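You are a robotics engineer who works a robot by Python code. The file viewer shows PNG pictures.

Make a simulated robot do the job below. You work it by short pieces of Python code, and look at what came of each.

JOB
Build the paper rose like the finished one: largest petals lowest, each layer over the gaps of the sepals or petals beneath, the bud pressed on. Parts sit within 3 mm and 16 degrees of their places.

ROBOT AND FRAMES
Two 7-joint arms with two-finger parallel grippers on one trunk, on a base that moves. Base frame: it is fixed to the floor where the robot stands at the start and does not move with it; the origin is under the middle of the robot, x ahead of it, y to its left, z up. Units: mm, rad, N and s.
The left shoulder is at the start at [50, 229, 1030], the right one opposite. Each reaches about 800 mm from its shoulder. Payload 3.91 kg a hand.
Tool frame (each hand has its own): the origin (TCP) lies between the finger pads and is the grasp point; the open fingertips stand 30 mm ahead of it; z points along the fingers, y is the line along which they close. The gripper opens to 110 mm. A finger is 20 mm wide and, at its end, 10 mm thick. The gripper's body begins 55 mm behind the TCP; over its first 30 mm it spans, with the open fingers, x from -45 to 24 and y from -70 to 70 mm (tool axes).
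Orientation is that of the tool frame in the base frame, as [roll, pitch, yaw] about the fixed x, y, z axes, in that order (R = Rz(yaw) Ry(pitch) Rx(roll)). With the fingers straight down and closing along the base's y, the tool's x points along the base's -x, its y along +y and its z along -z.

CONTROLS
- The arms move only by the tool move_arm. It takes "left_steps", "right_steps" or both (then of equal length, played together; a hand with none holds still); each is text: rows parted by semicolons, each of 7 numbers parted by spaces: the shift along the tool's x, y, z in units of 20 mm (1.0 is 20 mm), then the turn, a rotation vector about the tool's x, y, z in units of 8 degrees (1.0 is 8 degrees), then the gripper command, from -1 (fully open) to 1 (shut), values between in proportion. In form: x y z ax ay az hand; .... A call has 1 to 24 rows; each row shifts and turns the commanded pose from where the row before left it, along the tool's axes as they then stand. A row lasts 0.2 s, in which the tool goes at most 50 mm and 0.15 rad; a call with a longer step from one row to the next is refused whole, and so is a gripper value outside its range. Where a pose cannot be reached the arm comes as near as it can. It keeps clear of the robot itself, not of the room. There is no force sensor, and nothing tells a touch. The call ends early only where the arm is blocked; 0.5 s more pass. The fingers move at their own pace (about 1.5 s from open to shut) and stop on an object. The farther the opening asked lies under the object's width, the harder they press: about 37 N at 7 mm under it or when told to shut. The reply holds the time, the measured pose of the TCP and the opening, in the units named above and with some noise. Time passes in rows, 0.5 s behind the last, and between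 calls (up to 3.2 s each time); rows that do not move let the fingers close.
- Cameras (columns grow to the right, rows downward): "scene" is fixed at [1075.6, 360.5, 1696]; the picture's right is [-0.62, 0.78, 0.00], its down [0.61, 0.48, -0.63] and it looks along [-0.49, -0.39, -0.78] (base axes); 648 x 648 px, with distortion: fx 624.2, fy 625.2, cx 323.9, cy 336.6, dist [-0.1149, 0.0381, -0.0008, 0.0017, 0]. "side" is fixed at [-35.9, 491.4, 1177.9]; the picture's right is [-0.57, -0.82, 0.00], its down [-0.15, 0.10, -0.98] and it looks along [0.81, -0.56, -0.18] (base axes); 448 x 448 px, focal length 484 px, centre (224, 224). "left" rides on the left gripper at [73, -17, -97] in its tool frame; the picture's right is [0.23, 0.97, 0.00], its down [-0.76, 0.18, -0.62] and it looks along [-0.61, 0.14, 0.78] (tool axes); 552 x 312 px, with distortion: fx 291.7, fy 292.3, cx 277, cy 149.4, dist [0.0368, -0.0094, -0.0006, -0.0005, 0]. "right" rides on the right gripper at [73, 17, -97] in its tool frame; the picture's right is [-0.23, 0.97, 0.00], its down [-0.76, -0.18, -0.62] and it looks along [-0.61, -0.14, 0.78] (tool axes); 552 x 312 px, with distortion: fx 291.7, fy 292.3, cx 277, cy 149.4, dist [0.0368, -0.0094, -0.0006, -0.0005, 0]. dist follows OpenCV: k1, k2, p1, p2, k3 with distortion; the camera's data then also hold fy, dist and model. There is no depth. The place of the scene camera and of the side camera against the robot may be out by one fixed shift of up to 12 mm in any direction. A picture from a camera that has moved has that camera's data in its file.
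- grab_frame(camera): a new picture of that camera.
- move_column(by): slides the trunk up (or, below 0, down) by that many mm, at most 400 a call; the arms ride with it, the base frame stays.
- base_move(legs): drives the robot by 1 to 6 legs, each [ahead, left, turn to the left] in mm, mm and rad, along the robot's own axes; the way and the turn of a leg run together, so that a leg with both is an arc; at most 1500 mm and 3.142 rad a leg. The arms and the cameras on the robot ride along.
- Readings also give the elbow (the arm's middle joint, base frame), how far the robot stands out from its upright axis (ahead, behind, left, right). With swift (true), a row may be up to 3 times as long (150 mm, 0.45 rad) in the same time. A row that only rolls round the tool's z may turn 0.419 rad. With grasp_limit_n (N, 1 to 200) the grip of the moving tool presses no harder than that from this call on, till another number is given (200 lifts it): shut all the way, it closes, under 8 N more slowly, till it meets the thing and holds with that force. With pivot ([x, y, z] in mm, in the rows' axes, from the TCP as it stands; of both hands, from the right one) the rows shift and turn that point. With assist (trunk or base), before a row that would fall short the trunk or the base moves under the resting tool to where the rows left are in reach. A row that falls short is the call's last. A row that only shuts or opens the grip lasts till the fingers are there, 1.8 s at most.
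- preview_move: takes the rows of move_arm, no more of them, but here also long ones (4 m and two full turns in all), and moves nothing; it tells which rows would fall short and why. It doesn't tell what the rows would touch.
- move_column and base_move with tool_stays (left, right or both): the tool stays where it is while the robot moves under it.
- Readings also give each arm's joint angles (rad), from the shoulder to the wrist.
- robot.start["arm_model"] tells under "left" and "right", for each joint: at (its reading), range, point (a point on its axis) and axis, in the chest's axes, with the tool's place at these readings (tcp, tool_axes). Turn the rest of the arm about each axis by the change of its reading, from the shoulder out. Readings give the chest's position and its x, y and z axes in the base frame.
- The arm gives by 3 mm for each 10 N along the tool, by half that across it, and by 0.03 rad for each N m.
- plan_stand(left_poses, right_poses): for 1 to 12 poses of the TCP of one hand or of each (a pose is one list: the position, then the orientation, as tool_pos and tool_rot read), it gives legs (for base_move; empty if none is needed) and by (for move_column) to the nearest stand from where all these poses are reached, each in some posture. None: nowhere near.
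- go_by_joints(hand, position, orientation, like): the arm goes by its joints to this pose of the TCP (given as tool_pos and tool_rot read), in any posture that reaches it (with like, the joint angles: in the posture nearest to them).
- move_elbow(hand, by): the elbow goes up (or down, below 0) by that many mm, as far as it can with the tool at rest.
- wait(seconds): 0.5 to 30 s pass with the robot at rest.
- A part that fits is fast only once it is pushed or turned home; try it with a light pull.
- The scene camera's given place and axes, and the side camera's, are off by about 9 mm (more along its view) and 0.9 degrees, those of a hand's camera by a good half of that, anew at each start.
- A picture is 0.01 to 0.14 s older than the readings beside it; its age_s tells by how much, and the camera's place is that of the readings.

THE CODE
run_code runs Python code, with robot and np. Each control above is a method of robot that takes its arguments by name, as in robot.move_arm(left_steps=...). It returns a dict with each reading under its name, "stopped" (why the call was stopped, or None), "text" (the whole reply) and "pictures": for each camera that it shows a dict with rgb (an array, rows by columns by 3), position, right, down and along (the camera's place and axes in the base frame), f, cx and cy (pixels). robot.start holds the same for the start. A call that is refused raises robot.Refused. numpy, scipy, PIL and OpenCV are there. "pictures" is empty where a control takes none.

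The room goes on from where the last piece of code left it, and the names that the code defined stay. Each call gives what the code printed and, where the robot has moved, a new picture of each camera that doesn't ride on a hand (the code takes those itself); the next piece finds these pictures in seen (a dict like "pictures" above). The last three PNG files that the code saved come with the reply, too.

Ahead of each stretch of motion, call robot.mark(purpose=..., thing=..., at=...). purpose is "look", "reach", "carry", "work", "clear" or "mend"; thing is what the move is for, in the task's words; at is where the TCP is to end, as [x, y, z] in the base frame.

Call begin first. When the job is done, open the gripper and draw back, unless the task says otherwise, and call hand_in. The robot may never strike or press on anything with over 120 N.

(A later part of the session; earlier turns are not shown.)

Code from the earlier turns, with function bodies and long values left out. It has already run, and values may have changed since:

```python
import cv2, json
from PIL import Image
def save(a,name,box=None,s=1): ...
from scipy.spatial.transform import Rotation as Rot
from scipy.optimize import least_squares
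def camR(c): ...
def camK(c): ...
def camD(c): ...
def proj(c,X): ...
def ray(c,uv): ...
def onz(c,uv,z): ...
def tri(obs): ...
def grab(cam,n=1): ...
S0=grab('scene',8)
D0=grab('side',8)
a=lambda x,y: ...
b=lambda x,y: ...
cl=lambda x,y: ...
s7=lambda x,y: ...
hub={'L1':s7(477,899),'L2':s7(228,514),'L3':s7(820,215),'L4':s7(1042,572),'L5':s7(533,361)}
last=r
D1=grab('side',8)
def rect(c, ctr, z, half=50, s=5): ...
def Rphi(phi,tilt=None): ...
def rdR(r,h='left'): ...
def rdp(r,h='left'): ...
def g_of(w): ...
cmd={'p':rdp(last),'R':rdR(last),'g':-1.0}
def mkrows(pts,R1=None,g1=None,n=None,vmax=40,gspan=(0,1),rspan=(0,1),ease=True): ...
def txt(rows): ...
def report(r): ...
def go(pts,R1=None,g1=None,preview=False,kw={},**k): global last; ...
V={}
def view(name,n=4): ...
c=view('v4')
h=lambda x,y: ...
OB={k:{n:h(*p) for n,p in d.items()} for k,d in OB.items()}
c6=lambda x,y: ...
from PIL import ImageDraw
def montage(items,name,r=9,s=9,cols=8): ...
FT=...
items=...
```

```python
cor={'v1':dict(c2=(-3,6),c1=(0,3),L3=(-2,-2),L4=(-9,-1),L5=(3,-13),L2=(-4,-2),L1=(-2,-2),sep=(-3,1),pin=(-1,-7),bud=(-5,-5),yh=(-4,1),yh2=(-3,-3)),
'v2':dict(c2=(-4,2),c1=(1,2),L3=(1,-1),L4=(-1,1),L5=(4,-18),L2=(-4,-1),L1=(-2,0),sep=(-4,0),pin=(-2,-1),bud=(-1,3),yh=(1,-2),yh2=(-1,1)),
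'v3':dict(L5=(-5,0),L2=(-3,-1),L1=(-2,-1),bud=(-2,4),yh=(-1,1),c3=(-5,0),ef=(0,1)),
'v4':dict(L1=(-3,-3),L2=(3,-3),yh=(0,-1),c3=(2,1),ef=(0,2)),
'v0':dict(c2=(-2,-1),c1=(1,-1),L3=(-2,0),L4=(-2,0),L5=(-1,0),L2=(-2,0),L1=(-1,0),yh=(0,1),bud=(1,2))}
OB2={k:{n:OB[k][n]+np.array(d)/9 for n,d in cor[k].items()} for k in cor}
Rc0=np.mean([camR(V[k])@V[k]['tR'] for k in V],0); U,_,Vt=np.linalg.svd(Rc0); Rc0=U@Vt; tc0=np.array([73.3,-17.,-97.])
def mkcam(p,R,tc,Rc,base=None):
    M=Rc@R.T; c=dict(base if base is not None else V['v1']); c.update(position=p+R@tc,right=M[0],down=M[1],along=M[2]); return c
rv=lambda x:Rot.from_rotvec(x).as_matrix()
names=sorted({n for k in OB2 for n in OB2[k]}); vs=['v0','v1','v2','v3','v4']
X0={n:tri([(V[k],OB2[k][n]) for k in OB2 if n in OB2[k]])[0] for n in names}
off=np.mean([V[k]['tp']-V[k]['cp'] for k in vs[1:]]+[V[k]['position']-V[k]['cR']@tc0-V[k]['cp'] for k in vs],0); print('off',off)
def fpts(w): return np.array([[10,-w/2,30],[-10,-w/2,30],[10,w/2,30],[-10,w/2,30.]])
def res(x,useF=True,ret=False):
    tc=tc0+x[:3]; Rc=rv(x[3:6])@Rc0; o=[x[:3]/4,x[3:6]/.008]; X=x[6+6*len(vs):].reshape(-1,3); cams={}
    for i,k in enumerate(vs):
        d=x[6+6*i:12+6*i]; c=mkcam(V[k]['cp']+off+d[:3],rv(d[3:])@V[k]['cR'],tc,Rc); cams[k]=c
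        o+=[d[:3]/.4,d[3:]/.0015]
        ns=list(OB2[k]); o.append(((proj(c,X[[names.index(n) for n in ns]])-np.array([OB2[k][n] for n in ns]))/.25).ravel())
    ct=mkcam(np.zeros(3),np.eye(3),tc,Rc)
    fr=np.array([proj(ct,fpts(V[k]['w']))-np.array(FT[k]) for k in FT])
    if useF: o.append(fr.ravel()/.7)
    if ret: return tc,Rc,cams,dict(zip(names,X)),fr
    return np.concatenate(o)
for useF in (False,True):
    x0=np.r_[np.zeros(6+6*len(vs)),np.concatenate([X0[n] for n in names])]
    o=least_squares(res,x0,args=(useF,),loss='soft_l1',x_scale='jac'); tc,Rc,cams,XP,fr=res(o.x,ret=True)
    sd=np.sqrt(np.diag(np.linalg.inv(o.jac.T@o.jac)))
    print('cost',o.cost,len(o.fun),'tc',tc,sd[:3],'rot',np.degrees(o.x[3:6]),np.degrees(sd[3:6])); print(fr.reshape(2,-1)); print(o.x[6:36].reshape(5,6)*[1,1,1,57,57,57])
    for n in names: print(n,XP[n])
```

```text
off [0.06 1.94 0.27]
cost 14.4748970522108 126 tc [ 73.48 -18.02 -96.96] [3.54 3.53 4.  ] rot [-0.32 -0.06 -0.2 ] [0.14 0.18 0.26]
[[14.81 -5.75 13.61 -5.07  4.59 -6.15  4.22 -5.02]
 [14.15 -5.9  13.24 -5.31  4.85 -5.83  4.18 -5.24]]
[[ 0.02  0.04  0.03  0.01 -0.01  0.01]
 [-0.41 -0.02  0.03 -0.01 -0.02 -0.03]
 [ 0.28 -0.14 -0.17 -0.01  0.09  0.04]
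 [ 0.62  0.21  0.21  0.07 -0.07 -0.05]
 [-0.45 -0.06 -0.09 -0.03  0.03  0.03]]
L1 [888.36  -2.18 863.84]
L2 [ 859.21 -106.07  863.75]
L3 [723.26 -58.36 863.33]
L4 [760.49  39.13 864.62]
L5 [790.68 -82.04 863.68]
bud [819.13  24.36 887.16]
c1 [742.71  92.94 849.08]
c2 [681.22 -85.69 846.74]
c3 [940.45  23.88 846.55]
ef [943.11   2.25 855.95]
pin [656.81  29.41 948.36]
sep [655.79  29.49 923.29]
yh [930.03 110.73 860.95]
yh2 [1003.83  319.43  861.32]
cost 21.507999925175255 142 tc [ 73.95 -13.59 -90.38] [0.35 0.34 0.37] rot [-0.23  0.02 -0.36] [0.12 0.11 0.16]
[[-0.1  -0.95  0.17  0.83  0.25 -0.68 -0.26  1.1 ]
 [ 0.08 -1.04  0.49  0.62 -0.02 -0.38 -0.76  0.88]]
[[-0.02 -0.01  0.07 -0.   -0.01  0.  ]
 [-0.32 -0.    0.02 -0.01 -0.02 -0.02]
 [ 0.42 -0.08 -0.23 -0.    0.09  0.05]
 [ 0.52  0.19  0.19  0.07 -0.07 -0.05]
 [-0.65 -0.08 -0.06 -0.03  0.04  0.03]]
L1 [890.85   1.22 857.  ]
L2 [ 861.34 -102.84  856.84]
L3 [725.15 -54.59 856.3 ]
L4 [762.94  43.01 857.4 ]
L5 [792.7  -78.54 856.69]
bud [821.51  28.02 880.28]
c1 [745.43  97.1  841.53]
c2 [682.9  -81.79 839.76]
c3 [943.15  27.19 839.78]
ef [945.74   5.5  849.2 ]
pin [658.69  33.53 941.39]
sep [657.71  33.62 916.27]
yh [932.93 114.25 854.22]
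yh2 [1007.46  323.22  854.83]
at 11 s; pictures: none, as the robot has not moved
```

```python
S4=grab('scene',8); D4=grab('side',12)
FX={'S':dict(L1=hub['L1'],L2=hub['L2'],L3=hub['L3'],L4=hub['L4'],L5=hub['L5'],c1=(40+1139.5/4-.5,340+535.5/4-.5),c2=s7(865,66),c3=(40+632.5/4-.5,340+821.5/4-.5),bud=s7(790,677),sep=(40+1149.5/4-.5,340+186.5/4-.5),pin=(40+1150.5/4-.5,340+143.5/4-.5),yh=(247.3,576.6)),
'D':dict(c1=(150+158.5/11-.5,250+657.5/11-.5),c2=(140+828.5/7-.5,200+703.5/7-.5),c3=(150+25/11-.5,250+325/11-.5),bud=(150+287/11-.5,250+262/11-.5),sep=(150+738/11-.5,250+312/11-.5),pin=(150+737/11-.5,250+135/11-.5))}
def movecam(c,x):
    M=rv(x[3:6])@camR(c); d=dict(c); d.update(position=c['position']+x[:3],right=M[0],down=M[1],along=M[2]); return d
def fitcam(c,ob):
    f=lambda x:np.r_[((proj(movecam(c,x),[XP[n] for n in ob])-np.array(list(ob.values())))/.3).ravel(),x[:3]/10,x[3:]/.012]
    o=least_squares(f,np.zeros(6),loss='soft_l1',x_scale='jac'); print(o.x[:3],np.degrees(o.x[3:]),(o.fun[:-6]*.3)); return o.x
xS=fitcam(S0,FX['S']); xD=fitcam(D0,FX['D'])
def over(c,box,s,name,polys=(),pts=(),gain=1):
    im=Image.fromarray(np.clip(c['rgb']*float(gain),0,255).astype(np.uint8)).crop(box); im=im.resize((im.width*s,im.height*s),Image.BICUBIC); d=ImageDraw.Draw(im)
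    T=lambda X:[tuple(q) for q in (proj(c,X)-box[:2]+.5)*s-.5]
    for P_ in polys: d.line(T(P_),fill='cyan')
    for q in (T(pts) if len(pts) else []): d.ellipse([q[0]-2,q[1]-2,q[0]+2,q[1]+2],outline='yellow')
    if name: im.save(name)
    return im
def fingers(p,R,w):
    out=[]
    for sg in(-1,1):
        out.append(p+np.array([[10,sg*w/2,0],[10,sg*w/2,30],[-10,sg*w/2,30],[-10,sg*(w/2+10),30],[10,sg*(w/2+10),30],[10,sg*w/2,30],[-10,sg*w/2,30],[-10,sg*w/2,0]])@R.T)
    return out
over(movecam(D4,xD),(135,220,255,320),10,'a.png',fingers(cmd['p']+off,cmd['R'],96.2),list(XP.values()))
over(movecam(S4,xS),(165,460,275,550),10,'b.png',fingers(cmd['p']+off,cmd['R'],96.2),list(XP.values()))
```

```text
[-4.77 -4.71 -7.15] [ 0.62 -0.08 -0.27] [ 0.32 -0.13  0.56 -0.1  -0.08 -0.11 -0.04  0.09  0.08 -0.21 -0.05 -0.01 -0.69  0.71 -0.51  1.15  0.6   0.47  0.41 -1.42 -0.27  0.05 -0.21 -0.18]
[-8.25  4.64 -7.13] [ 0.23  0.26 -0.62] [ 0.04 -0.16  0.27  0.08 -0.57 -0.28  0.26  0.77  0.04 -1.53 -0.33  0.96]
at 11 s; pictures: a.png, b.png
```

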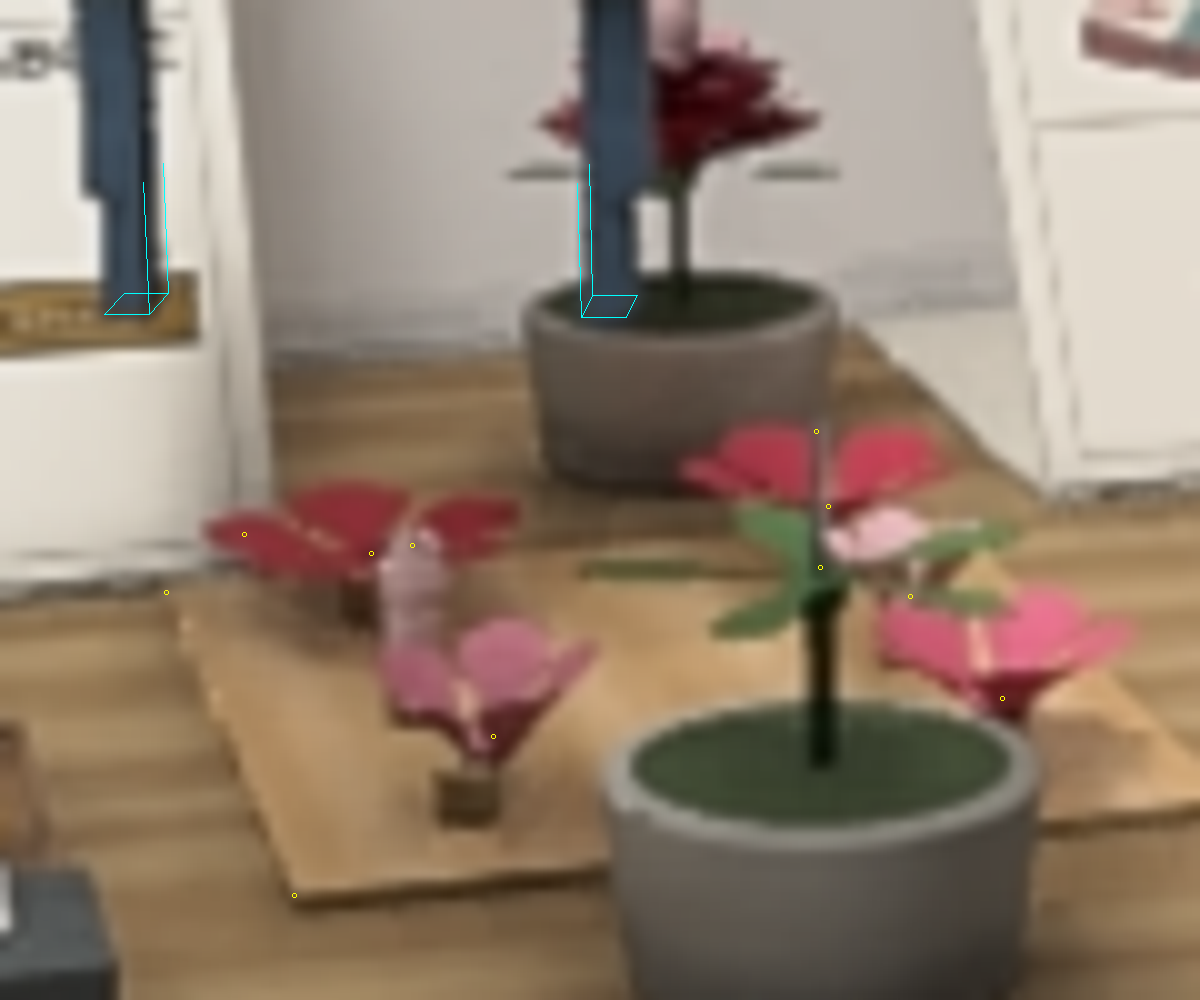

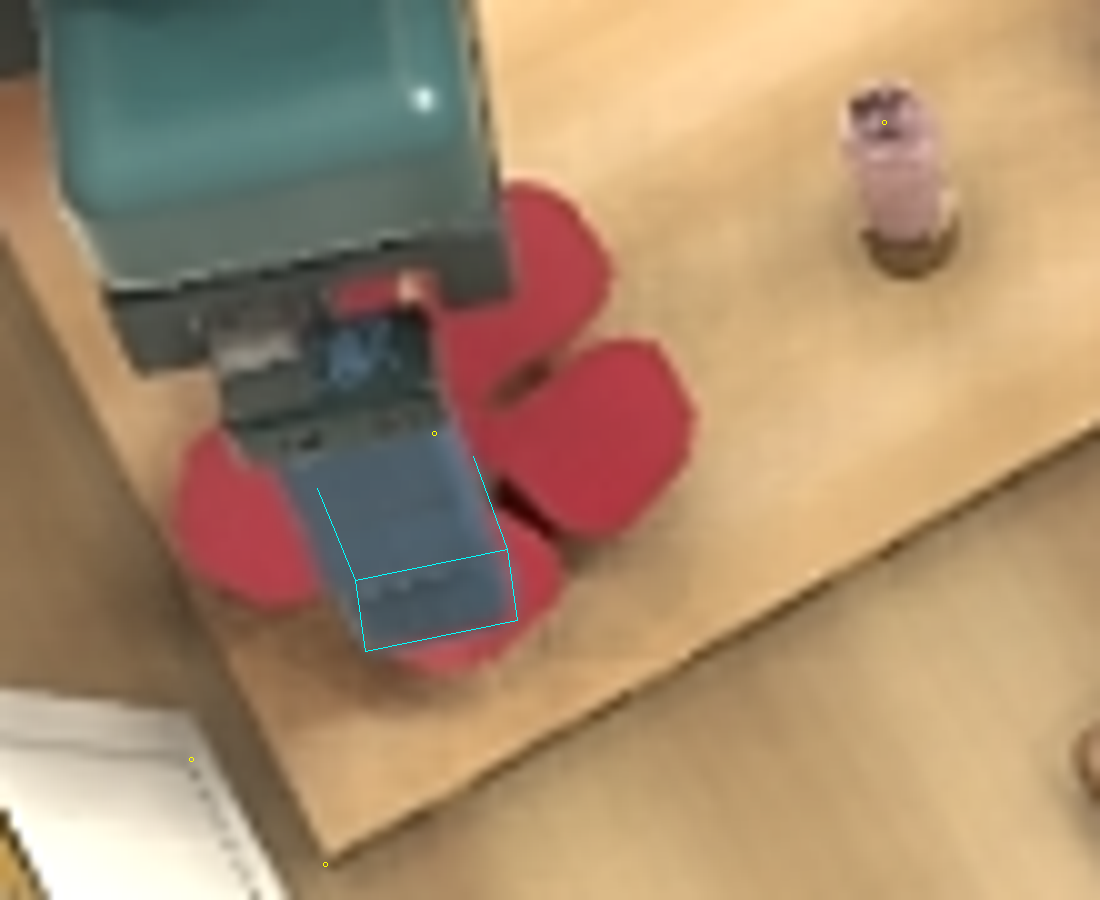

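```python
from scipy.ndimage import map_coordinates, gaussian_filter
import time
def shape0(Rt,Ht,W,r0=6.3):
    t=np.array([0,.125,.25,.375,.5,.625,.75,.875,1.]); f=np.array([.24,.33,.5,.7,.9,1.,1.,.84,.26])
    return np.c_[r0+(Rt-r0)*t,W*f,Ht*t]
def outline(sh,sub=2):
    P_=np.r_[sh*[1,-1,1],sh[::-1]]
    a_=(np.arange(sub)+.5)/sub
    A=(P_[:-1,None]*(1-a_[None,:,None])+P_[1:,None]*a_[None,:,None]).reshape(-1,3); T=np.repeat(np.diff(P_,axis=0),sub,0)
    return np.concatenate([A@RZ5[i].T for i in range(5)]),np.concatenate([T@RZ5[i].T for i in range(5)])
RZ5=[rv([0,0,i*2*np.pi/5]) for i in range(5)]
def poseR(ps): return rv([ps[4],ps[5],0])@rv([0,0,ps[3]])
def place(ps,A): return A@poseR(ps).T+ps[:3]
def polys(ps,sh): 
    P_=np.r_[sh*[1,-1,1],sh[::-1]]; return [place(ps,P_@RZ5[i].T) for i in range(5)]
def chan(c,kind):
    key='ch'+kind
    if key not in c:
        I=c['rgb'].astype(float); m=I[...,0]+I[...,2]-2*I[...,1]
        c[key]={'m':m,'g':-m,'l':I.mean(2)}[kind]
    return c[key]
def search(img,p,n,rng,thr):
    # n outward; looks for falling edge
    s=np.arange(-rng-1,rng+1.01,.25); Q=p[:,None]+n[:,None]*s[None,:,None]; t=np.c_[-n[:,1],n[:,0]]
    v_=sum(map_coordinates(img,[Q[...,1]+k*t[:,1:2],Q[...,0]+k*t[:,0:1]],order=1,mode='nearest') for k in(-.6,0,.6))/3
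    g=(v_[:,:-6]-v_[:,6:])/1.5; ss=s[3:-3]; i=np.argmax(g*(1-.25*(ss/rng)**2),1); ok=(i>0)&(i<len(ss)-1); i=np.clip(i,1,len(ss)-2); j=np.arange(len(p))
    gm=g[j,i]; wv=np.clip(g-.6*gm[:,None],0,None)*(np.abs(ss[None]-ss[i][:,None])<1.3); d=(wv*ss).sum(1)/(wv.sum(1)+1e-9)
    ok&=(gm>thr)&(p[:,0]>2)&(p[:,1]>2)&(p[:,0]<img.shape[1]-3)&(p[:,1]<img.shape[0]-3)
    return p+n*d[:,None],ok,gm
def handmask(c,w):
    m=np.zeros(c['rgb'].shape[:2],np.uint8); ct=mkcam(np.zeros(3),np.eye(3),tc,Rc)
    for sg in(-1,1):
        for z0,z1,th in((30,5,10),(5,-50,16)):
            B=np.array([[x,sg*(w/2+y),z] for x in(-10.5,10.5) for y in(0,th) for z in(z0,z1)]); cv2.fillConvexPoly(m,cv2.convexHull(proj(ct,B).astype(np.int32)),1)
    cv2.fillPoly(m,[np.array([[0,200],[552,272],[552,312],[0,312]])],1)
    return cv2.dilate(m,np.ones((5,5),np.uint8))
def match(c,img,ps,sh,rng,thr,mask=None,sub=2):
    A,T=outline(sh,sub); X=place(ps,A); Tt=T@poseR(ps).T; p=proj(c,X); t=proj(c,X+.01*Tt)-p; t/=np.linalg.norm(t,axis=1)[:,None]
    n=np.c_[-t[:,1],t[:,0]]
    # outward: away from the petal's mid line
    m=len(A)//5; Ain=np.concatenate([(A[:m]*[1,0,1]*.8+.2*sh[4]*[1,0,1])@RZ5[i].T for i in range(5)]); di=p-proj(c,place(ps,Ain))
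    sgn=np.sign((n*di).sum(1)); n*=sgn[:,None]
    q,ok,gm=search(img,p,n,rng,thr)
    if mask is not None: ok&=mask[np.clip(q[:,1].round().astype(int),0,mask.shape[0]-1),np.clip(q[:,0].round().astype(int),0,mask.shape[1]-1)]==0
    return np.where(ok)[0],q[ok],n[ok]
PS={};SH={}
for k,(Rt,Ht,W,an) in dict(L1=(39,11,14,51.6),L2=(33.5,14,12.5,70),L3=(28,16,11,13.6),L4=(23,17,9.5,24.6),L5=(18,17,7.5,44),sep=(44,1,7,53.7)).items():
    PS[k]=np.r_[XP[k],np.radians(an),0,0]; SH[k]=shape0(Rt,Ht,W)
SH['sep'][:,1]=[1.3,1.9,2.8,4,5.3,6.3,6.5,5.5,1.8]
cams['S']=movecam(S0,xS); cams['D']=movecam(D1,xD)
for k in vs: cams[k]['rgb']=V[k]['rgb']; cams[k]['mask']=handmask(cams[k],V[k]['w'])
def tile(ims,name,cols=None):
    cols=cols or len(ims); w_=max(i.width for i in ims); h_=max(i.height for i in ims); M=Image.new('RGB',(w_*cols,h_*((len(ims)+cols-1)//cols)))
    for j,i in enumerate(ims): M.paste(i,((j%cols)*w_,(j//cols)*h_))
    M.save(name)
def show(c,k,r,s,gain=1,ps=None):
    ps=PS[k] if ps is None else ps
    q=proj(c,ps[:3]+[0,0,5])[0].round().astype(int); return over(c,(q[0]-r,q[1]-r,q[0]+r,q[1]+r),s,None,polys(ps,SH[k]),[ps[:3]],gain)
tile([show(cams['v4'],'L1',65,4),show(cams['v3'],'L1',52,5),show(cams['v3'],'L2',52,5),show(cams['v2'],'L3',37,7),show(cams['v2'],'L4',37,7),show(cams['v2'],'sep',65,4)],'a.png',3)
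```

```text
at 11 s; pictures: a.png
```

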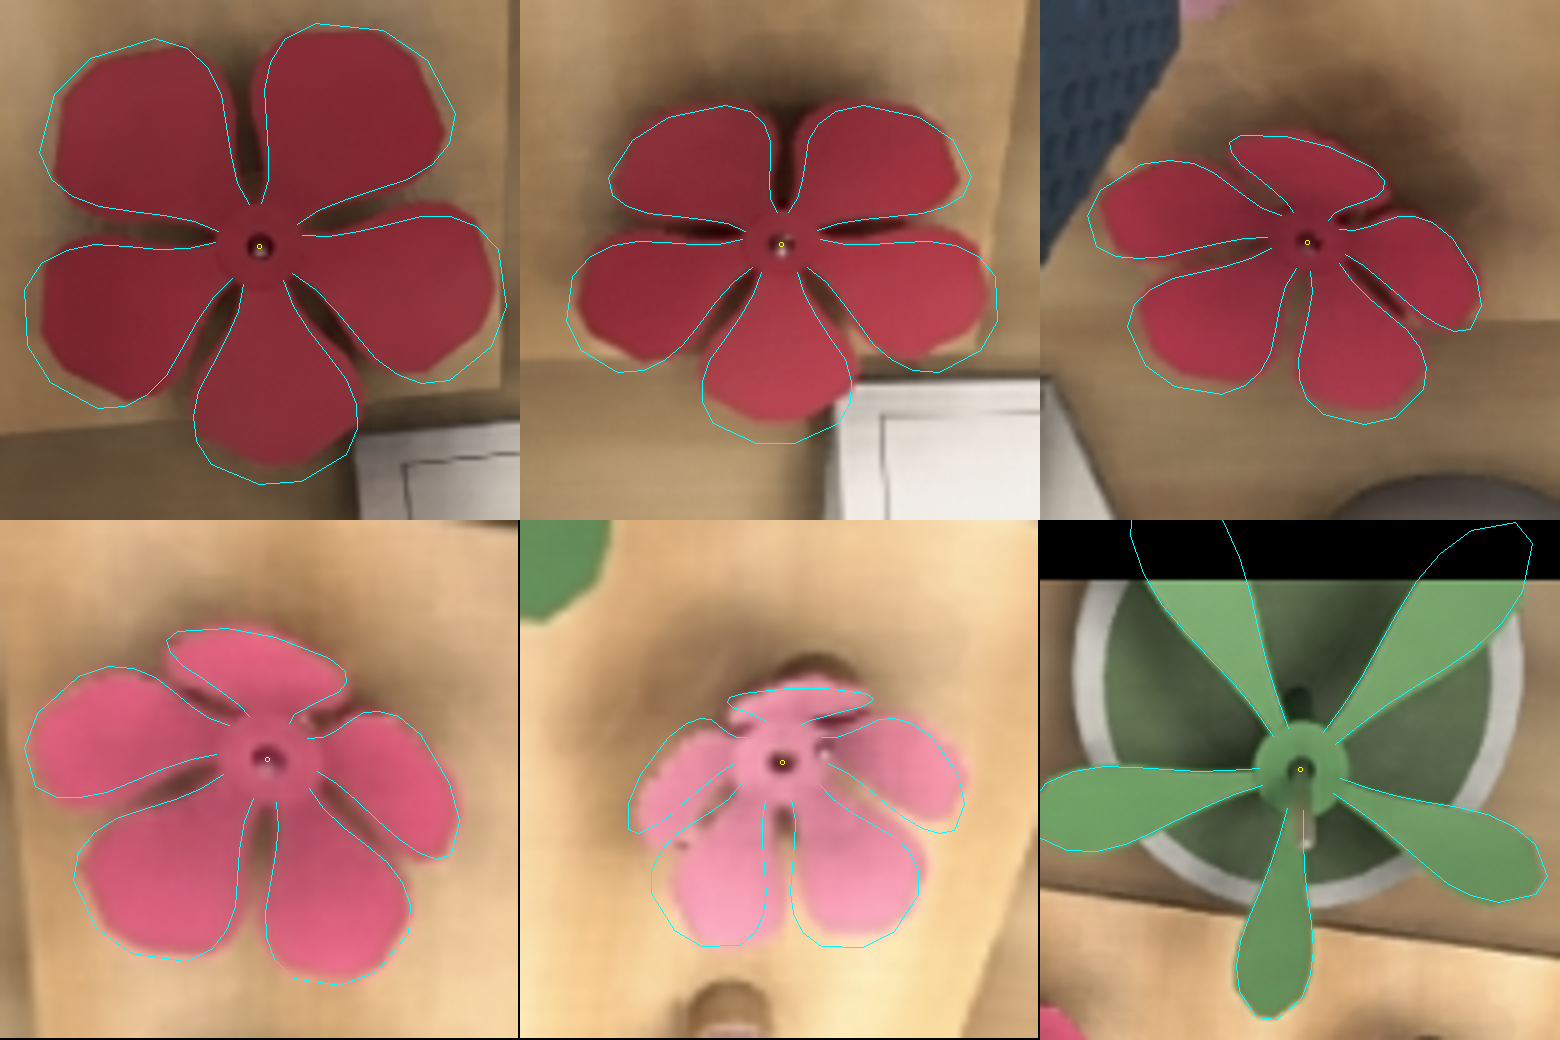

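```python
USE={'L1':['v0','v1','v2','v3','v4','S'],'L2':['v0','v1','v2','v3','v4','S'],'L3':['v0','v1','v2','S'],'L4':['v0','v1','v2','S'],'L5':['v0','v1','v2','v3','S'],'sep':['v1','v2','S']}
SH0={k:SH[k].copy() for k in SH}
def shreg(sh,sh0):
    d=sh-sh0
    return np.r_[d.ravel()/4,np.diff(d[:8],2,axis=0).ravel()/.5,np.diff(d[:,0],2)/.3,np.diff(d[:,2],2)/.6]
def holeobs(k): return [(vk,OB2[vk][k]) for vk in vs if k in OB2[vk]]+[('S',np.array(FX['S'][k]))]
def fitobj(k,rng,its=3):
    for it in range(its):
        M=[(cams[vk],)+match(cams[vk],chan(cams[vk],'g' if k=='sep' else 'm'),PS[k],SH[k],rng if vk not in('S','v0') else max(1.5,rng/2),8,cams[vk].get('mask')) for vk in USE[k]]
        def f(x):
            ps=x[:6];sh=x[6:].reshape(-1,3); X=place(ps,outline(sh)[0])
            return np.concatenate([((proj(c,X[i])-q)*n).sum(1)/.4 for c,i,q,n in M if len(i)]+[(proj(cams[vk],ps[:3])[0]-p)/.25 for vk,p in holeobs(k)]+[shreg(sh,SH0[k]),ps[4:]/.1])
        o=least_squares(f,np.r_[PS[k],SH[k].ravel()],loss='soft_l1',x_scale='jac',max_nfev=15); PS[k]=o.x[:6];SH[k]=o.x[6:].reshape(-1,3)
    print(k,PS[k][:3],np.degrees(PS[k][3:]),'n',[len(m[1]) for m in M],'med',np.median(np.abs(o.fun))*.4)
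SH['L1']*=[.94,1.03,.8]; SH0['L1']=SH['L1'].copy()
t=time.time()
for k in PS: fitobj(k,4,2); fitobj(k,2,2)
print(time.time()-t)
for k in PS: print(k); print(SH[k].T)
tile([show(cams['v4'],'L1',65,4),show(cams['v3'],'L2',52,5),show(cams['v2'],'L5',26,10),show(cams['v2'],'L3',37,7),show(cams['v2'],'L4',37,7),show(cams['v1'],'sep',52,5)],'a.png',3)
tile([show(cams['S'],k,32,8) for k in PS],'b.png',3)
```

```text
L1 [891.16   1.07 856.57] [52.5  -0.12 -0.26] n [166, 168, 162, 170, 170, 170] med 0.21161631726627747
L1 [891.16   1.07 856.56] [52.5  -0.13 -0.27] n [169, 170, 163, 170, 170, 170] med 0.2133758135899564
L2 [ 861.84 -103.16  856.34] [69.56 -0.32 -0.29] n [169, 169, 132, 167, 55, 170] med 0.1770275398211425
L2 [ 861.85 -103.17  856.33] [69.57 -0.33 -0.3 ] n [169, 170, 132, 168, 56, 170] med 0.17534618445127667
L3 [725.28 -54.5  856.22] [14.48 -0.05 -0.25] n [170, 170, 170, 170] med 0.12365194614702713
L3 [725.28 -54.51 856.22] [14.48 -0.07 -0.23] n [170, 170, 170, 170] med 0.12318731291304759
L4 [763.09  43.08 857.36] [28.7  -4.63 -0.58] n [154, 150, 153, 161] med 0.12085000253654327
L4 [763.1   43.08 857.37] [28.7  -4.63 -0.57] n [158, 152, 155, 163] med 0.11915703037240982
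L5 [793.39 -79.14 855.66] [48.64 -1.71 -1.73] n [85, 140, 151, 87, 143] med 0.22486857042418748
L5 [793.24 -79.33 855.53] [48.81 -2.31 -1.28] n [102, 141, 150, 96, 144] med 0.22179044434224018
sep [658.22  33.53 914.71] [53.28  0.11  0.08] n [170, 145, 170] med 0.08151688825684544
sep [658.22  33.53 914.71] [53.29  0.11  0.07] n [168, 142, 170] med 0.08853906604869533
8.331470966339111
L1
[[ 7.48 11.13 14.8  18.47 22.15 25.75 29.29 32.65 37.79]
 [ 3.55  5.36  8.12 11.2  13.87 14.92 14.46 11.93  3.42]
 [-0.43  0.8   2.    3.08  4.06  4.87  5.46  5.93  6.51]]
L2
[[ 8.43 11.47 14.51 17.56 20.65 23.7  26.77 29.75 32.84]
 [ 3.46  5.2   7.63 10.14 12.36 13.07 12.06  8.38  2.88]
 [ 0.36  2.26  4.23  6.14  7.76  9.09 10.02 10.78 11.45]]
L3
[[ 7.78 10.14 12.52 14.95 17.44 19.93 22.48 25.1  27.93]
 [ 3.19  4.48  6.36  8.33 10.24 11.16 10.54  7.79  2.47]
 [ 0.3   2.8   5.3   7.68  9.76 11.5  12.81 13.88 14.85]]
L4
[[ 8.39 10.05 11.72 13.49 15.33 17.15 19.04 21.01 23.06]
 [ 3.47  4.42  5.8   7.23  8.66  9.28  8.55  6.18  2.06]
 [ 1.04  3.61  6.18  8.58 10.62 12.39 13.71 14.74 15.67]]
L5
[[ 8.6   9.73 10.82 11.86 12.79 13.7  14.85 16.34 17.98]
 [ 4.9   4.74  5.26  6.13  6.99  7.4   7.01  5.2   1.81]
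 [-1.15  1.36  3.91  6.47  9.06 11.43 12.95 14.06 15.05]]
sep
[[ 2.94  8.17 13.43 18.68 23.85 28.94 33.93 38.84 43.65]
 [ 3.51  1.58  2.51  3.77  5.34  6.47  6.84  6.16  1.78]
 [-0.18  0.44  0.84  1.05  1.21  1.37  1.45  1.48  1.55]]
at 11 s; pictures: a.png, b.png
```

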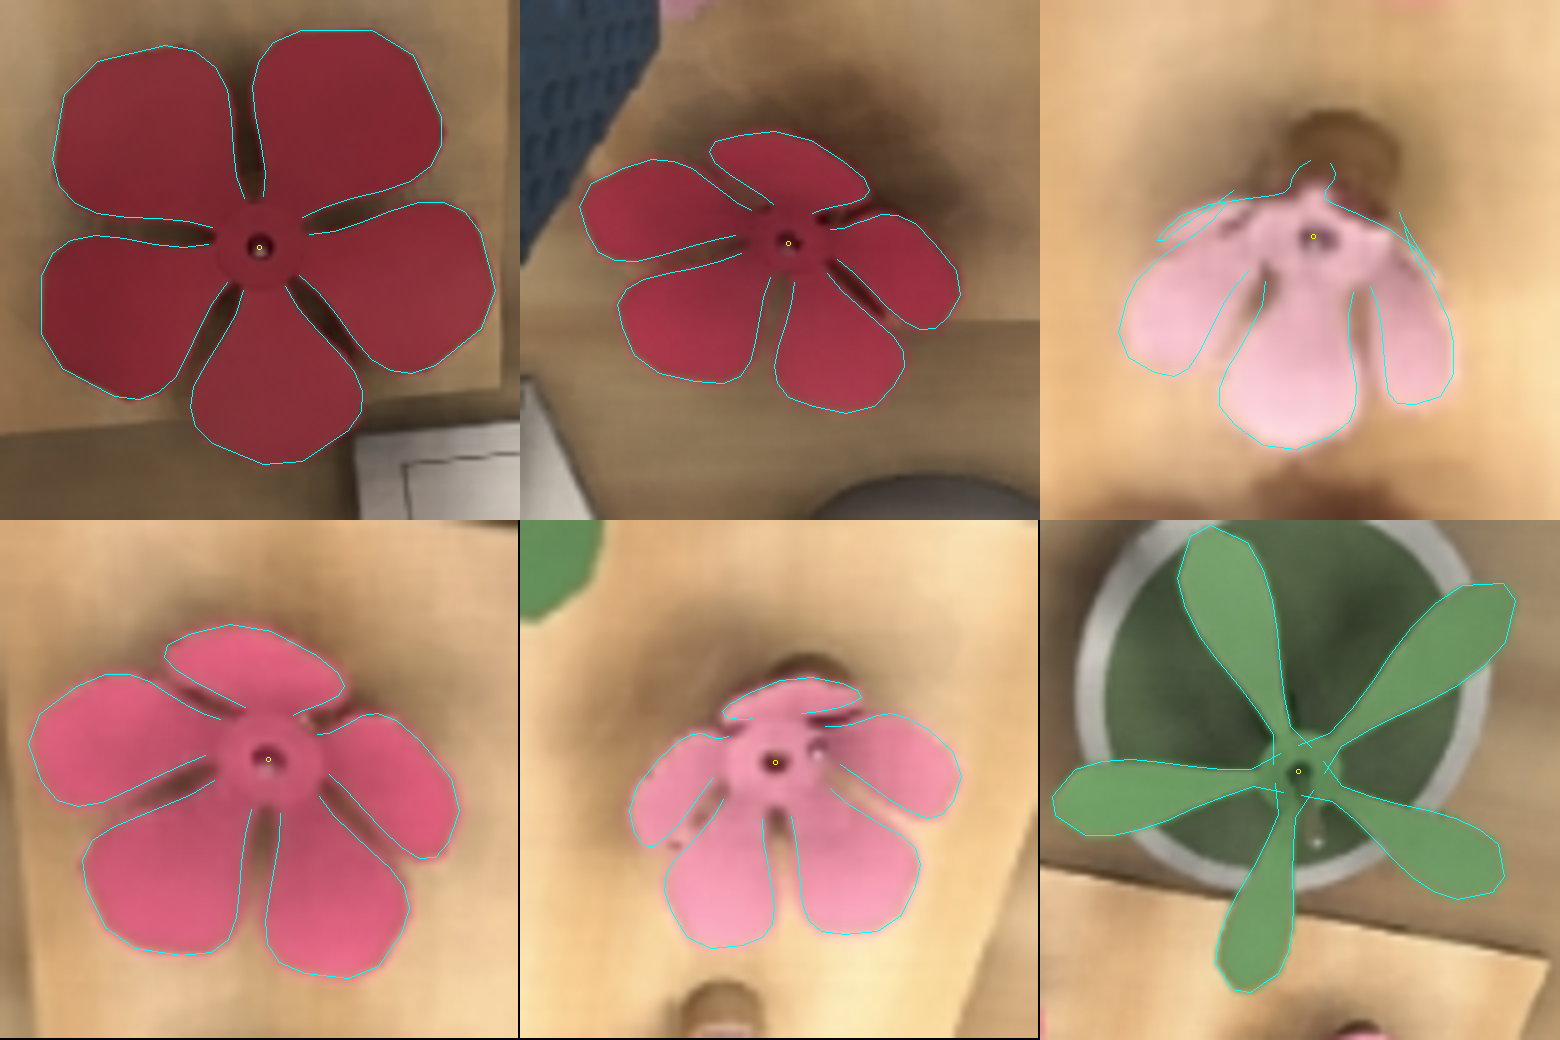

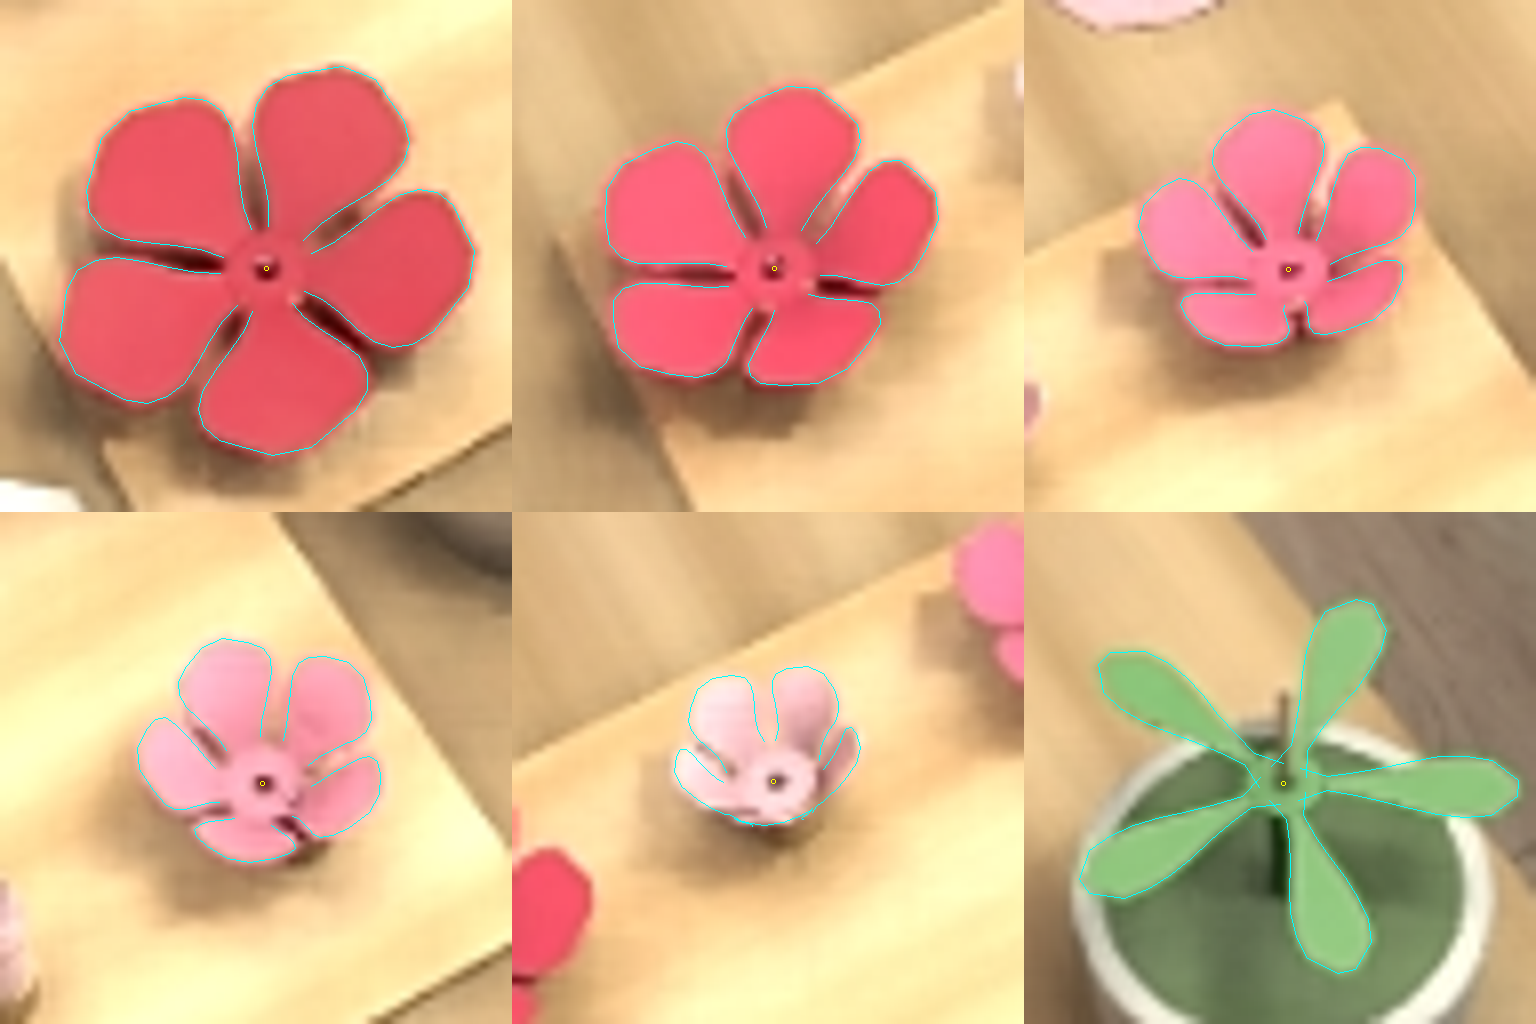

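```python
# joint refinement of cameras and poses, shapes alternated
DV={k:o_ for k,o_ in zip(vs,[np.zeros(6)]*5)}
xh=np.r_[tc-tc0,Rot.from_matrix(Rc@Rc0.T).as_rotvec()]
pn=[n for n in names if n not in PS]
for vk in vs:
    Rt=camR(cams[vk]).T@Rc; DV[vk]=np.r_[cams[vk]['position']-Rt@tc-V[vk]['cp']-off,Rot.from_matrix(Rt@V[vk]['cR'].T).as_rotvec()]
def setcams(xh,DV,xS):
    tc=tc0+xh[:3]; Rc=rv(xh[3:6])@Rc0
    cs={k:mkcam(V[k]['cp']+off+DV[k][:3],rv(DV[k][3:])@V[k]['cR'],tc,Rc,cams[k]) for k in DV}
    cs['S']=movecam(S0,xS); return tc,Rc,cs
def joint():
    global xh,DV,xS,tc,Rc
    M=[(k,vk)+match(cams[vk],chan(cams[vk],'g' if k=='sep' else 'm'),PS[k],SH[k],1.5,8,cams[vk].get('mask')) for k in PS if k!='L5' for vk in USE[k]]
    ks=[k for k in PS if k!='L5']; vv=list(DV); A={k:outline(SH[k])[0] for k in ks}
    def un(x):
        i=12+6*len(vv); j=i+6*len(ks); l=j+3*len(ks)
        return x[:6],x[6:12],dict(zip(vv,x[12:i].reshape(-1,6))),dict(zip(ks,x[i:j].reshape(-1,6))),dict(zip(ks,x[j:l].reshape(-1,3))),dict(zip(pn,x[l:].reshape(-1,3)))
    def f(x):
        xh,xS,dv,ps,sc,xp=un(x); tc,Rc,cs=setcams(xh,dv,xS)
        X={k:place(ps[k],A[k]*(1+sc[k][[0,0,1]])) for k in ks}
        o=[((proj(cs[vk],X[k][i])-q)*n).sum(1)/.6 for k,vk,i,q,n in M if len(i)]
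        for vk,ob in list(OB2.items())+[('S',FX['S'])]:
            ns=[n for n in ob if n in xp or n in ps]
            if ns: o.append(((proj(cs[vk],[xp[n] if n in xp else ps[n][:3] for n in ns])-np.array([ob[n] for n in ns]))/.3).ravel())
        ct=mkcam(np.zeros(3),np.eye(3),tc,Rc)
        o+=[((proj(ct,fpts(V[k]['w'])*[.95,1,1])-np.array(FT[k]))/.5).ravel() for k in FT]
        o+=[xh[:3]/4,xh[3:]/.008,xS[:3]/10,xS[3:]/.012]+[np.r_[d[:3]/.4,d[3:]/.0015] for d in dv.values()]+[sc[k]/[.05,.2,.01] for k in ks]+[ps[k][4:]/(.1 if k=='L4' else .004) for k in ks]
        return np.concatenate(o)
    x0=np.r_[xh,xS,np.concatenate([DV[k] for k in vv]),np.concatenate([PS[k] for k in ks]),np.zeros(3*len(ks)),np.concatenate([XP[n] for n in pn])]
    o=least_squares(f,x0,loss='soft_l1',x_scale='jac',max_nfev=12)
    xh,xS,DV,ps,sc,xp=un(o.x); tc,Rc,cs=setcams(xh,DV,xS); cams.update(cs); PS.update(ps); XP.update(xp)
    for k in ks: SH[k]=SH[k]*(1+sc[k][[0,0,1]]); XP[k]=PS[k][:3]
    print('tc',tc,np.degrees(xh[3:]),'xS',xS[:3],np.degrees(xS[3:])); 
    for k in vv: print(k,DV[k]*[1,1,1,57,57,57])
joint()
for k in PS: fitobj(k,1.5,1)
joint()
for k in PS: print(k,PS[k][:3],np.degrees(PS[k][3:]))
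for n in pn: print(n,XP[n])
def grip(k,hw=9.8):
    sh=SH[k]; t=np.linspace(0,8,200); P_=np.c_[[np.interp(t,np.arange(9),sh[:,j]) for j in range(3)]].T
    c_,s_=np.cos(np.radians(36)),np.sin(np.radians(36)); P_=np.r_[P_,np.linspace(sh[-1],sh[-1]*[1,-1,1],30)]
    aa=P_[:,0]*c_+P_[:,1]*s_; bb=P_[:,0]*s_-P_[:,1]*c_; i=np.argmax(np.where(bb<hw,aa,0))
    return sh[-1,0],sh[-1,2],aa[i],bb[i],P_[i,2],aa.max()
for k in ['L1','L2','L3','L4','L5']: print(k,np.array(grip(k)))
```

```text
tc [ 73.53 -13.64 -90.41] [-0.35 -0.01 -0.42] xS [-6.2  -7.85 -8.71] [ 0.72 -0.18 -0.22]
v0 [-0.02 -0.09  0.11 -0.02 -0.02 -0.05]
v1 [-0.16 -0.01 -0.07 -0.01 -0.04  0.01]
v2 [ 0.41  0.11  0.13 -0.03  0.14  0.04]
v3 [ 0.36  0.16  0.16  0.05 -0.06 -0.03]
v4 [-1.16 -0.17 -0.43  0.    0.05  0.06]
L1 [890.4    1.19 856.75] [52.49 -0.02 -0.23] n [169, 170, 163, 170, 170, 170] med 0.1858403515781784
L2 [ 861.2  -102.76  856.41] [69.52 -0.29 -0.35] n [169, 170, 132, 168, 57, 170] med 0.1522088836251644
L3 [724.89 -54.2  856.33] [14.45  0.02 -0.13] n [170, 170, 170, 170] med 0.11961494560182928
L4 [762.66  43.23 857.63] [28.72 -4.51 -0.52] n [159, 151, 156, 165] med 0.11022535123963945
L5 [792.82 -78.91 855.71] [48.69 -1.67 -1.07] n [103, 138, 145, 96, 140] med 0.2065288083523345
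sep [658.2   33.67 914.8 ] [53.27  0.21  0.09] n [163, 135, 169] med 0.08686028962940728
tc [ 73.52 -13.62 -90.41] [-0.36 -0.   -0.42] xS [-5.62 -7.45 -9.04] [ 0.68 -0.18 -0.24]
v0 [-0.02 -0.08  0.11 -0.02 -0.03 -0.05]
v1 [-0.17 -0.02 -0.06 -0.01 -0.04  0.01]
v2 [ 0.41  0.12  0.13 -0.03  0.15  0.04]
v3 [ 0.37  0.16  0.15  0.05 -0.06 -0.03]
v4 [-1.14 -0.17 -0.46  0.    0.05  0.06]
L1 [890.43   1.18 856.7 ] [52.49 -0.01 -0.15]
L2 [ 861.19 -102.78  856.38] [69.5  -0.19 -0.21]
L3 [724.87 -54.22 856.3 ] [14.44 -0.   -0.04]
L4 [762.68  43.23 857.51] [28.71 -4.51 -0.5 ]
L5 [792.82 -78.91 855.71] [48.69 -1.67 -1.07]
sep [658.2   33.67 914.81] [53.25  0.09  0.05]
bud [821.03  28.   880.65]
c1 [745.03  97.2  841.84]
c2 [681.96 -80.87 841.42]
c3 [940.92  27.32 841.82]
ef [944.1    5.75 850.3 ]
pin [658.67  33.68 941.61]
yh [932.22 114.08 854.32]
yh2 [1009.63  324.79  852.99]
L1 [37.67  6.5  33.31  9.56  5.9  33.31]
L2 [32.74 11.36 28.85  9.62 10.52 28.89]
L3 [27.91 14.84 24.84  8.56 13.89 24.84]
L4 [23.01 15.72 20.57  7.42 14.8  20.57]
L5 [17.95 14.82 16.28  5.43 13.85 16.28]
at 11 s; pictures: none, as the robot has not moved
```

```python
def dirv(phi): return np.array([np.cos(np.radians(phi)),np.sin(np.radians(phi)),0])
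def now(name=None,n=6):
    c=view(name or 'tmp',n)
    Rm=camR(c).T@Rc0; pm=c['position']-Rm@tc0
    p=(pm+c['tp']+(c['cp']+off))/3
    R=Rot.from_matrix([Rm,c['tR'],c['cR'],c['cR']]).mean().as_matrix()
    d=mkcam(p,R,tc,Rc,c); d['p']=p; d['R']=R; d['mask']=handmask(d,c['w']); 
    if name: cams[name]=d
    return d
def track(c,k,ps0,sig=(3,3,3,.1,.1,.1),rngs=(5,3,2,1.5),extra=(),thr=8,sh=None,mask2=None):
    ps=ps0.copy(); sh=SH[k] if sh is None else sh; A=outline(sh)[0]
    for rng in rngs:
        M=[(cc,)+match(cc,chan(cc,'g' if k=='sep' else 'm'),ps,sh,rng if cc is c else max(1.5,rng/3),thr,cc.get('mask')) for cc in (c,)+tuple(extra)]
        f=lambda x:np.concatenate([((proj(cc,place(x,A)[i])-q)*n).sum(1)/.4 for cc,i,q,n in M if len(i)]+[(x-ps0)/sig])
        o=least_squares(f,ps,loss='cauchy' if rng<2.5 else 'soft_l1',x_scale='jac'); ps=o.x
    sd=np.sqrt(np.diag(np.linalg.inv(o.jac.T@o.jac)))
    print(k,'pos',ps[:3],'ang',np.degrees(ps[3:]),'sd',sd[:3],'n',[len(m[1]) for m in M],'med %.2f'%(np.median(np.abs(o.fun))*.4),'| in tool',c['R'].T@(ps[:3]-c['p']),'yaw %.1f'%((np.degrees(ps[3]-np.arctan2(c['R'][1,1],c['R'][0,1]))+18)%36-18))
    return ps
g_=grip('L1'); tgt=PS['L1'][:3]+dirv(52.5)*(g_[0]-g_[2])/2+[0,0,g_[4]-5+30]; print(tgt)
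go([tgt-off+[.5,0,0]],Rphi(52.5),g1=g_of(84),preview=True,vmax=15)
robot.mark(purpose='reach',thing='largest petal layer',at=[float(x) for x in tgt])
go([tgt-off+[.5,0,0]],Rphi(52.5),g1=g_of(84),vmax=15)
c=now('g1'); ps=track(c,'L1',PS['L1'])
over(c,(150,10,400,200),5,'a.png',polys(ps,SH['L1'])+fingers(c['p'],c['R'],c['w']),[ps[:3]],1.3)
D=movecam(grab('side',8),xD); over(D,(135,230,215,300),12,'b.png',fingers(c['p'],c['R'],c['w']))
```

```text
[891.76   2.91 887.59]
every row is in reach
t 12.9 stopped None pos [891.    3.1 888.5] err [-1.2   2.13  1.17] roterr [0.01 0.07 0.17] w 83.8 q [1.672, 0.761, -2.039, 1.323, -1.391, 1.208, -2.944] elb [690.8, 203.0, 1179.1]
L1 pos [891.39   1.47 857.12] ang [52.5   0.15 -0.16] sd [0.1  0.06 0.17] n [170] med 0.37 | in tool [-0.68 -1.73 30.78] yaw -0.1
at 13 s; pictures: scene, side, a.png, b.png
```

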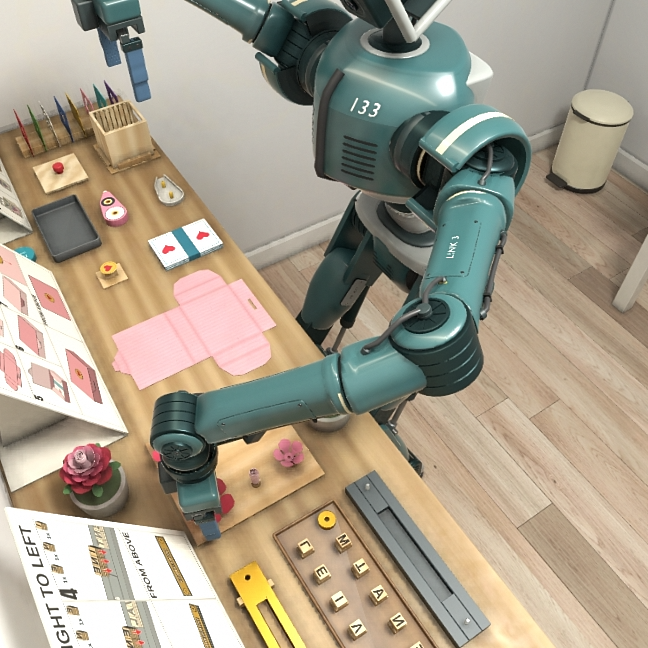

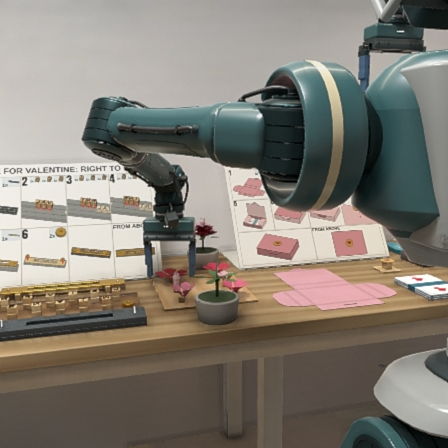

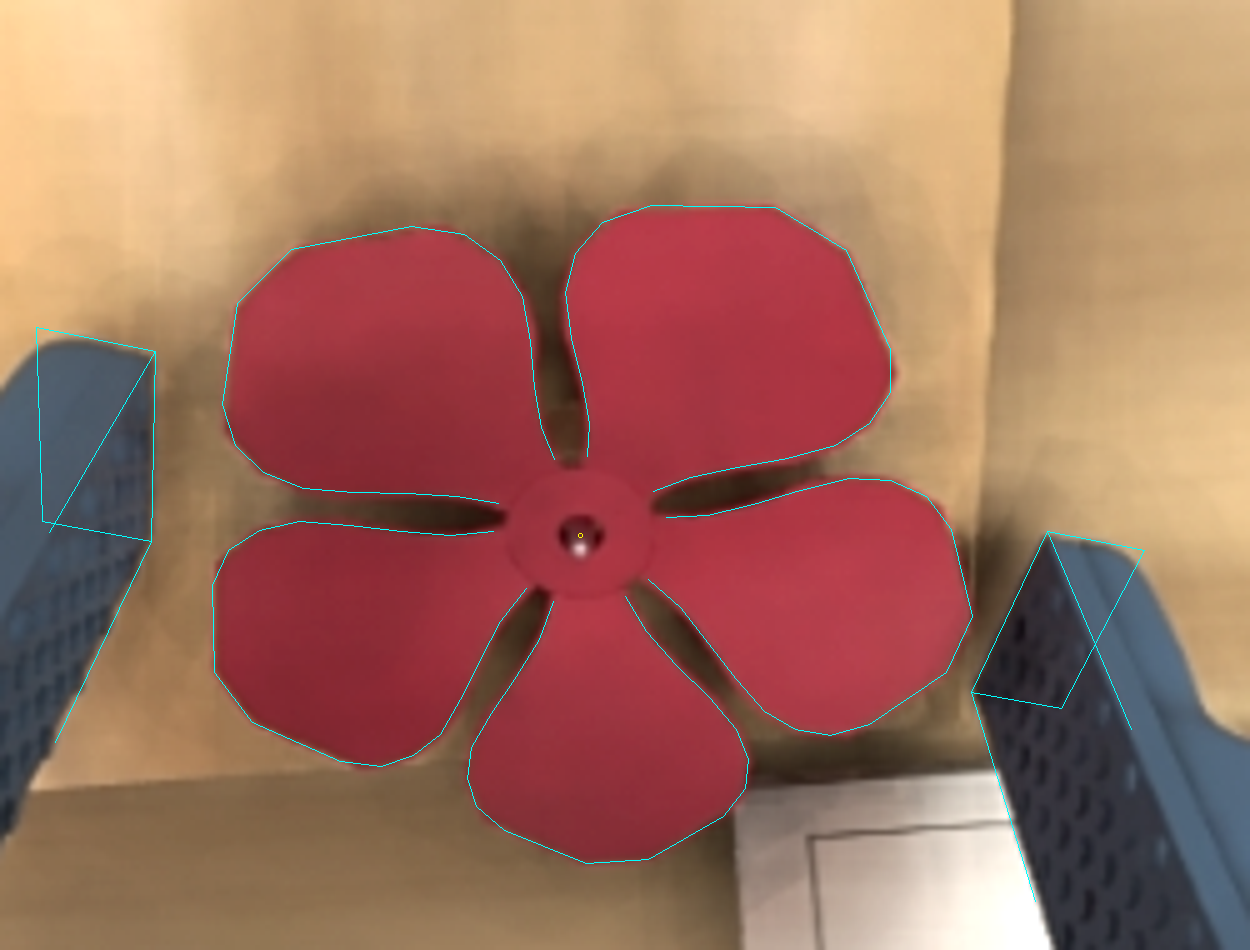

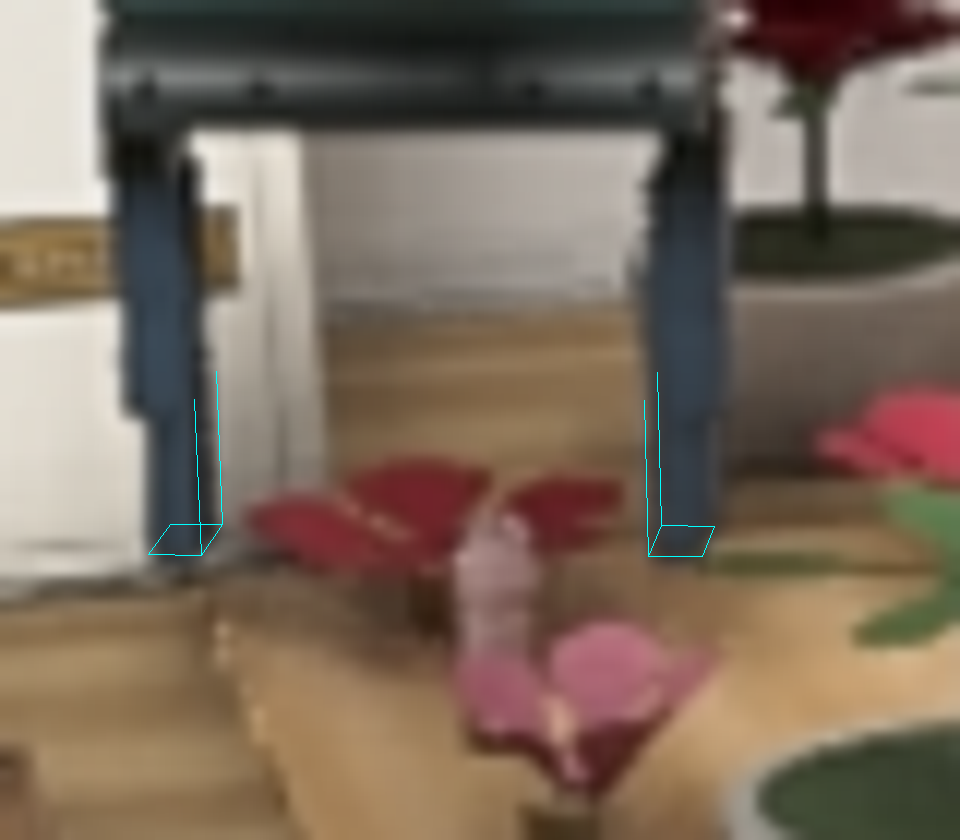

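```python
def shut(d=(0,0,0),N=4,extra=0):
    global last
    rows=[]
    if np.linalg.norm(d)>0:
        rows.append(np.r_[np.array(d)/20,0,0,0,cmd['g']]); cmd['p']=cmd['p']+cmd['R']@np.array(d,float)
    rows+= [np.r_[np.zeros(6),1.]]*(1+extra)
    r=robot.move_arm(left_steps=txt(rows),grasp_limit_n=N); cmd['g']=1.; last=r; report(r); return r
shut((-.5,.4,0),4)
c=now('g1b'); ps=track(c,'L1',ps)
over(c,(150,10,400,200),5,'a.png',polys(ps,SH['L1'])+fingers(c['p'],c['R'],c['w']),[ps[:3]],1.3);
```

```text
t 14.9 stopped None pos [891.7   2.7 887.6] err [-1.14  1.71  0.27] roterr [-0.04  0.1   0.17] w 68.8 q [1.669, 0.757, -2.035, 1.312, -1.389, 1.21, -2.948] elb [692.5, 201.5, 1182.4]
L1 pos [889.76   0.75 857.11] ang [52.44  0.03 -0.08] sd [0.13 0.08 0.23] n [154] med 0.35 | in tool [ 0.55 -3.22 30.67] yaw -0.1
at 15 s; pictures: scene, side, a.png
```

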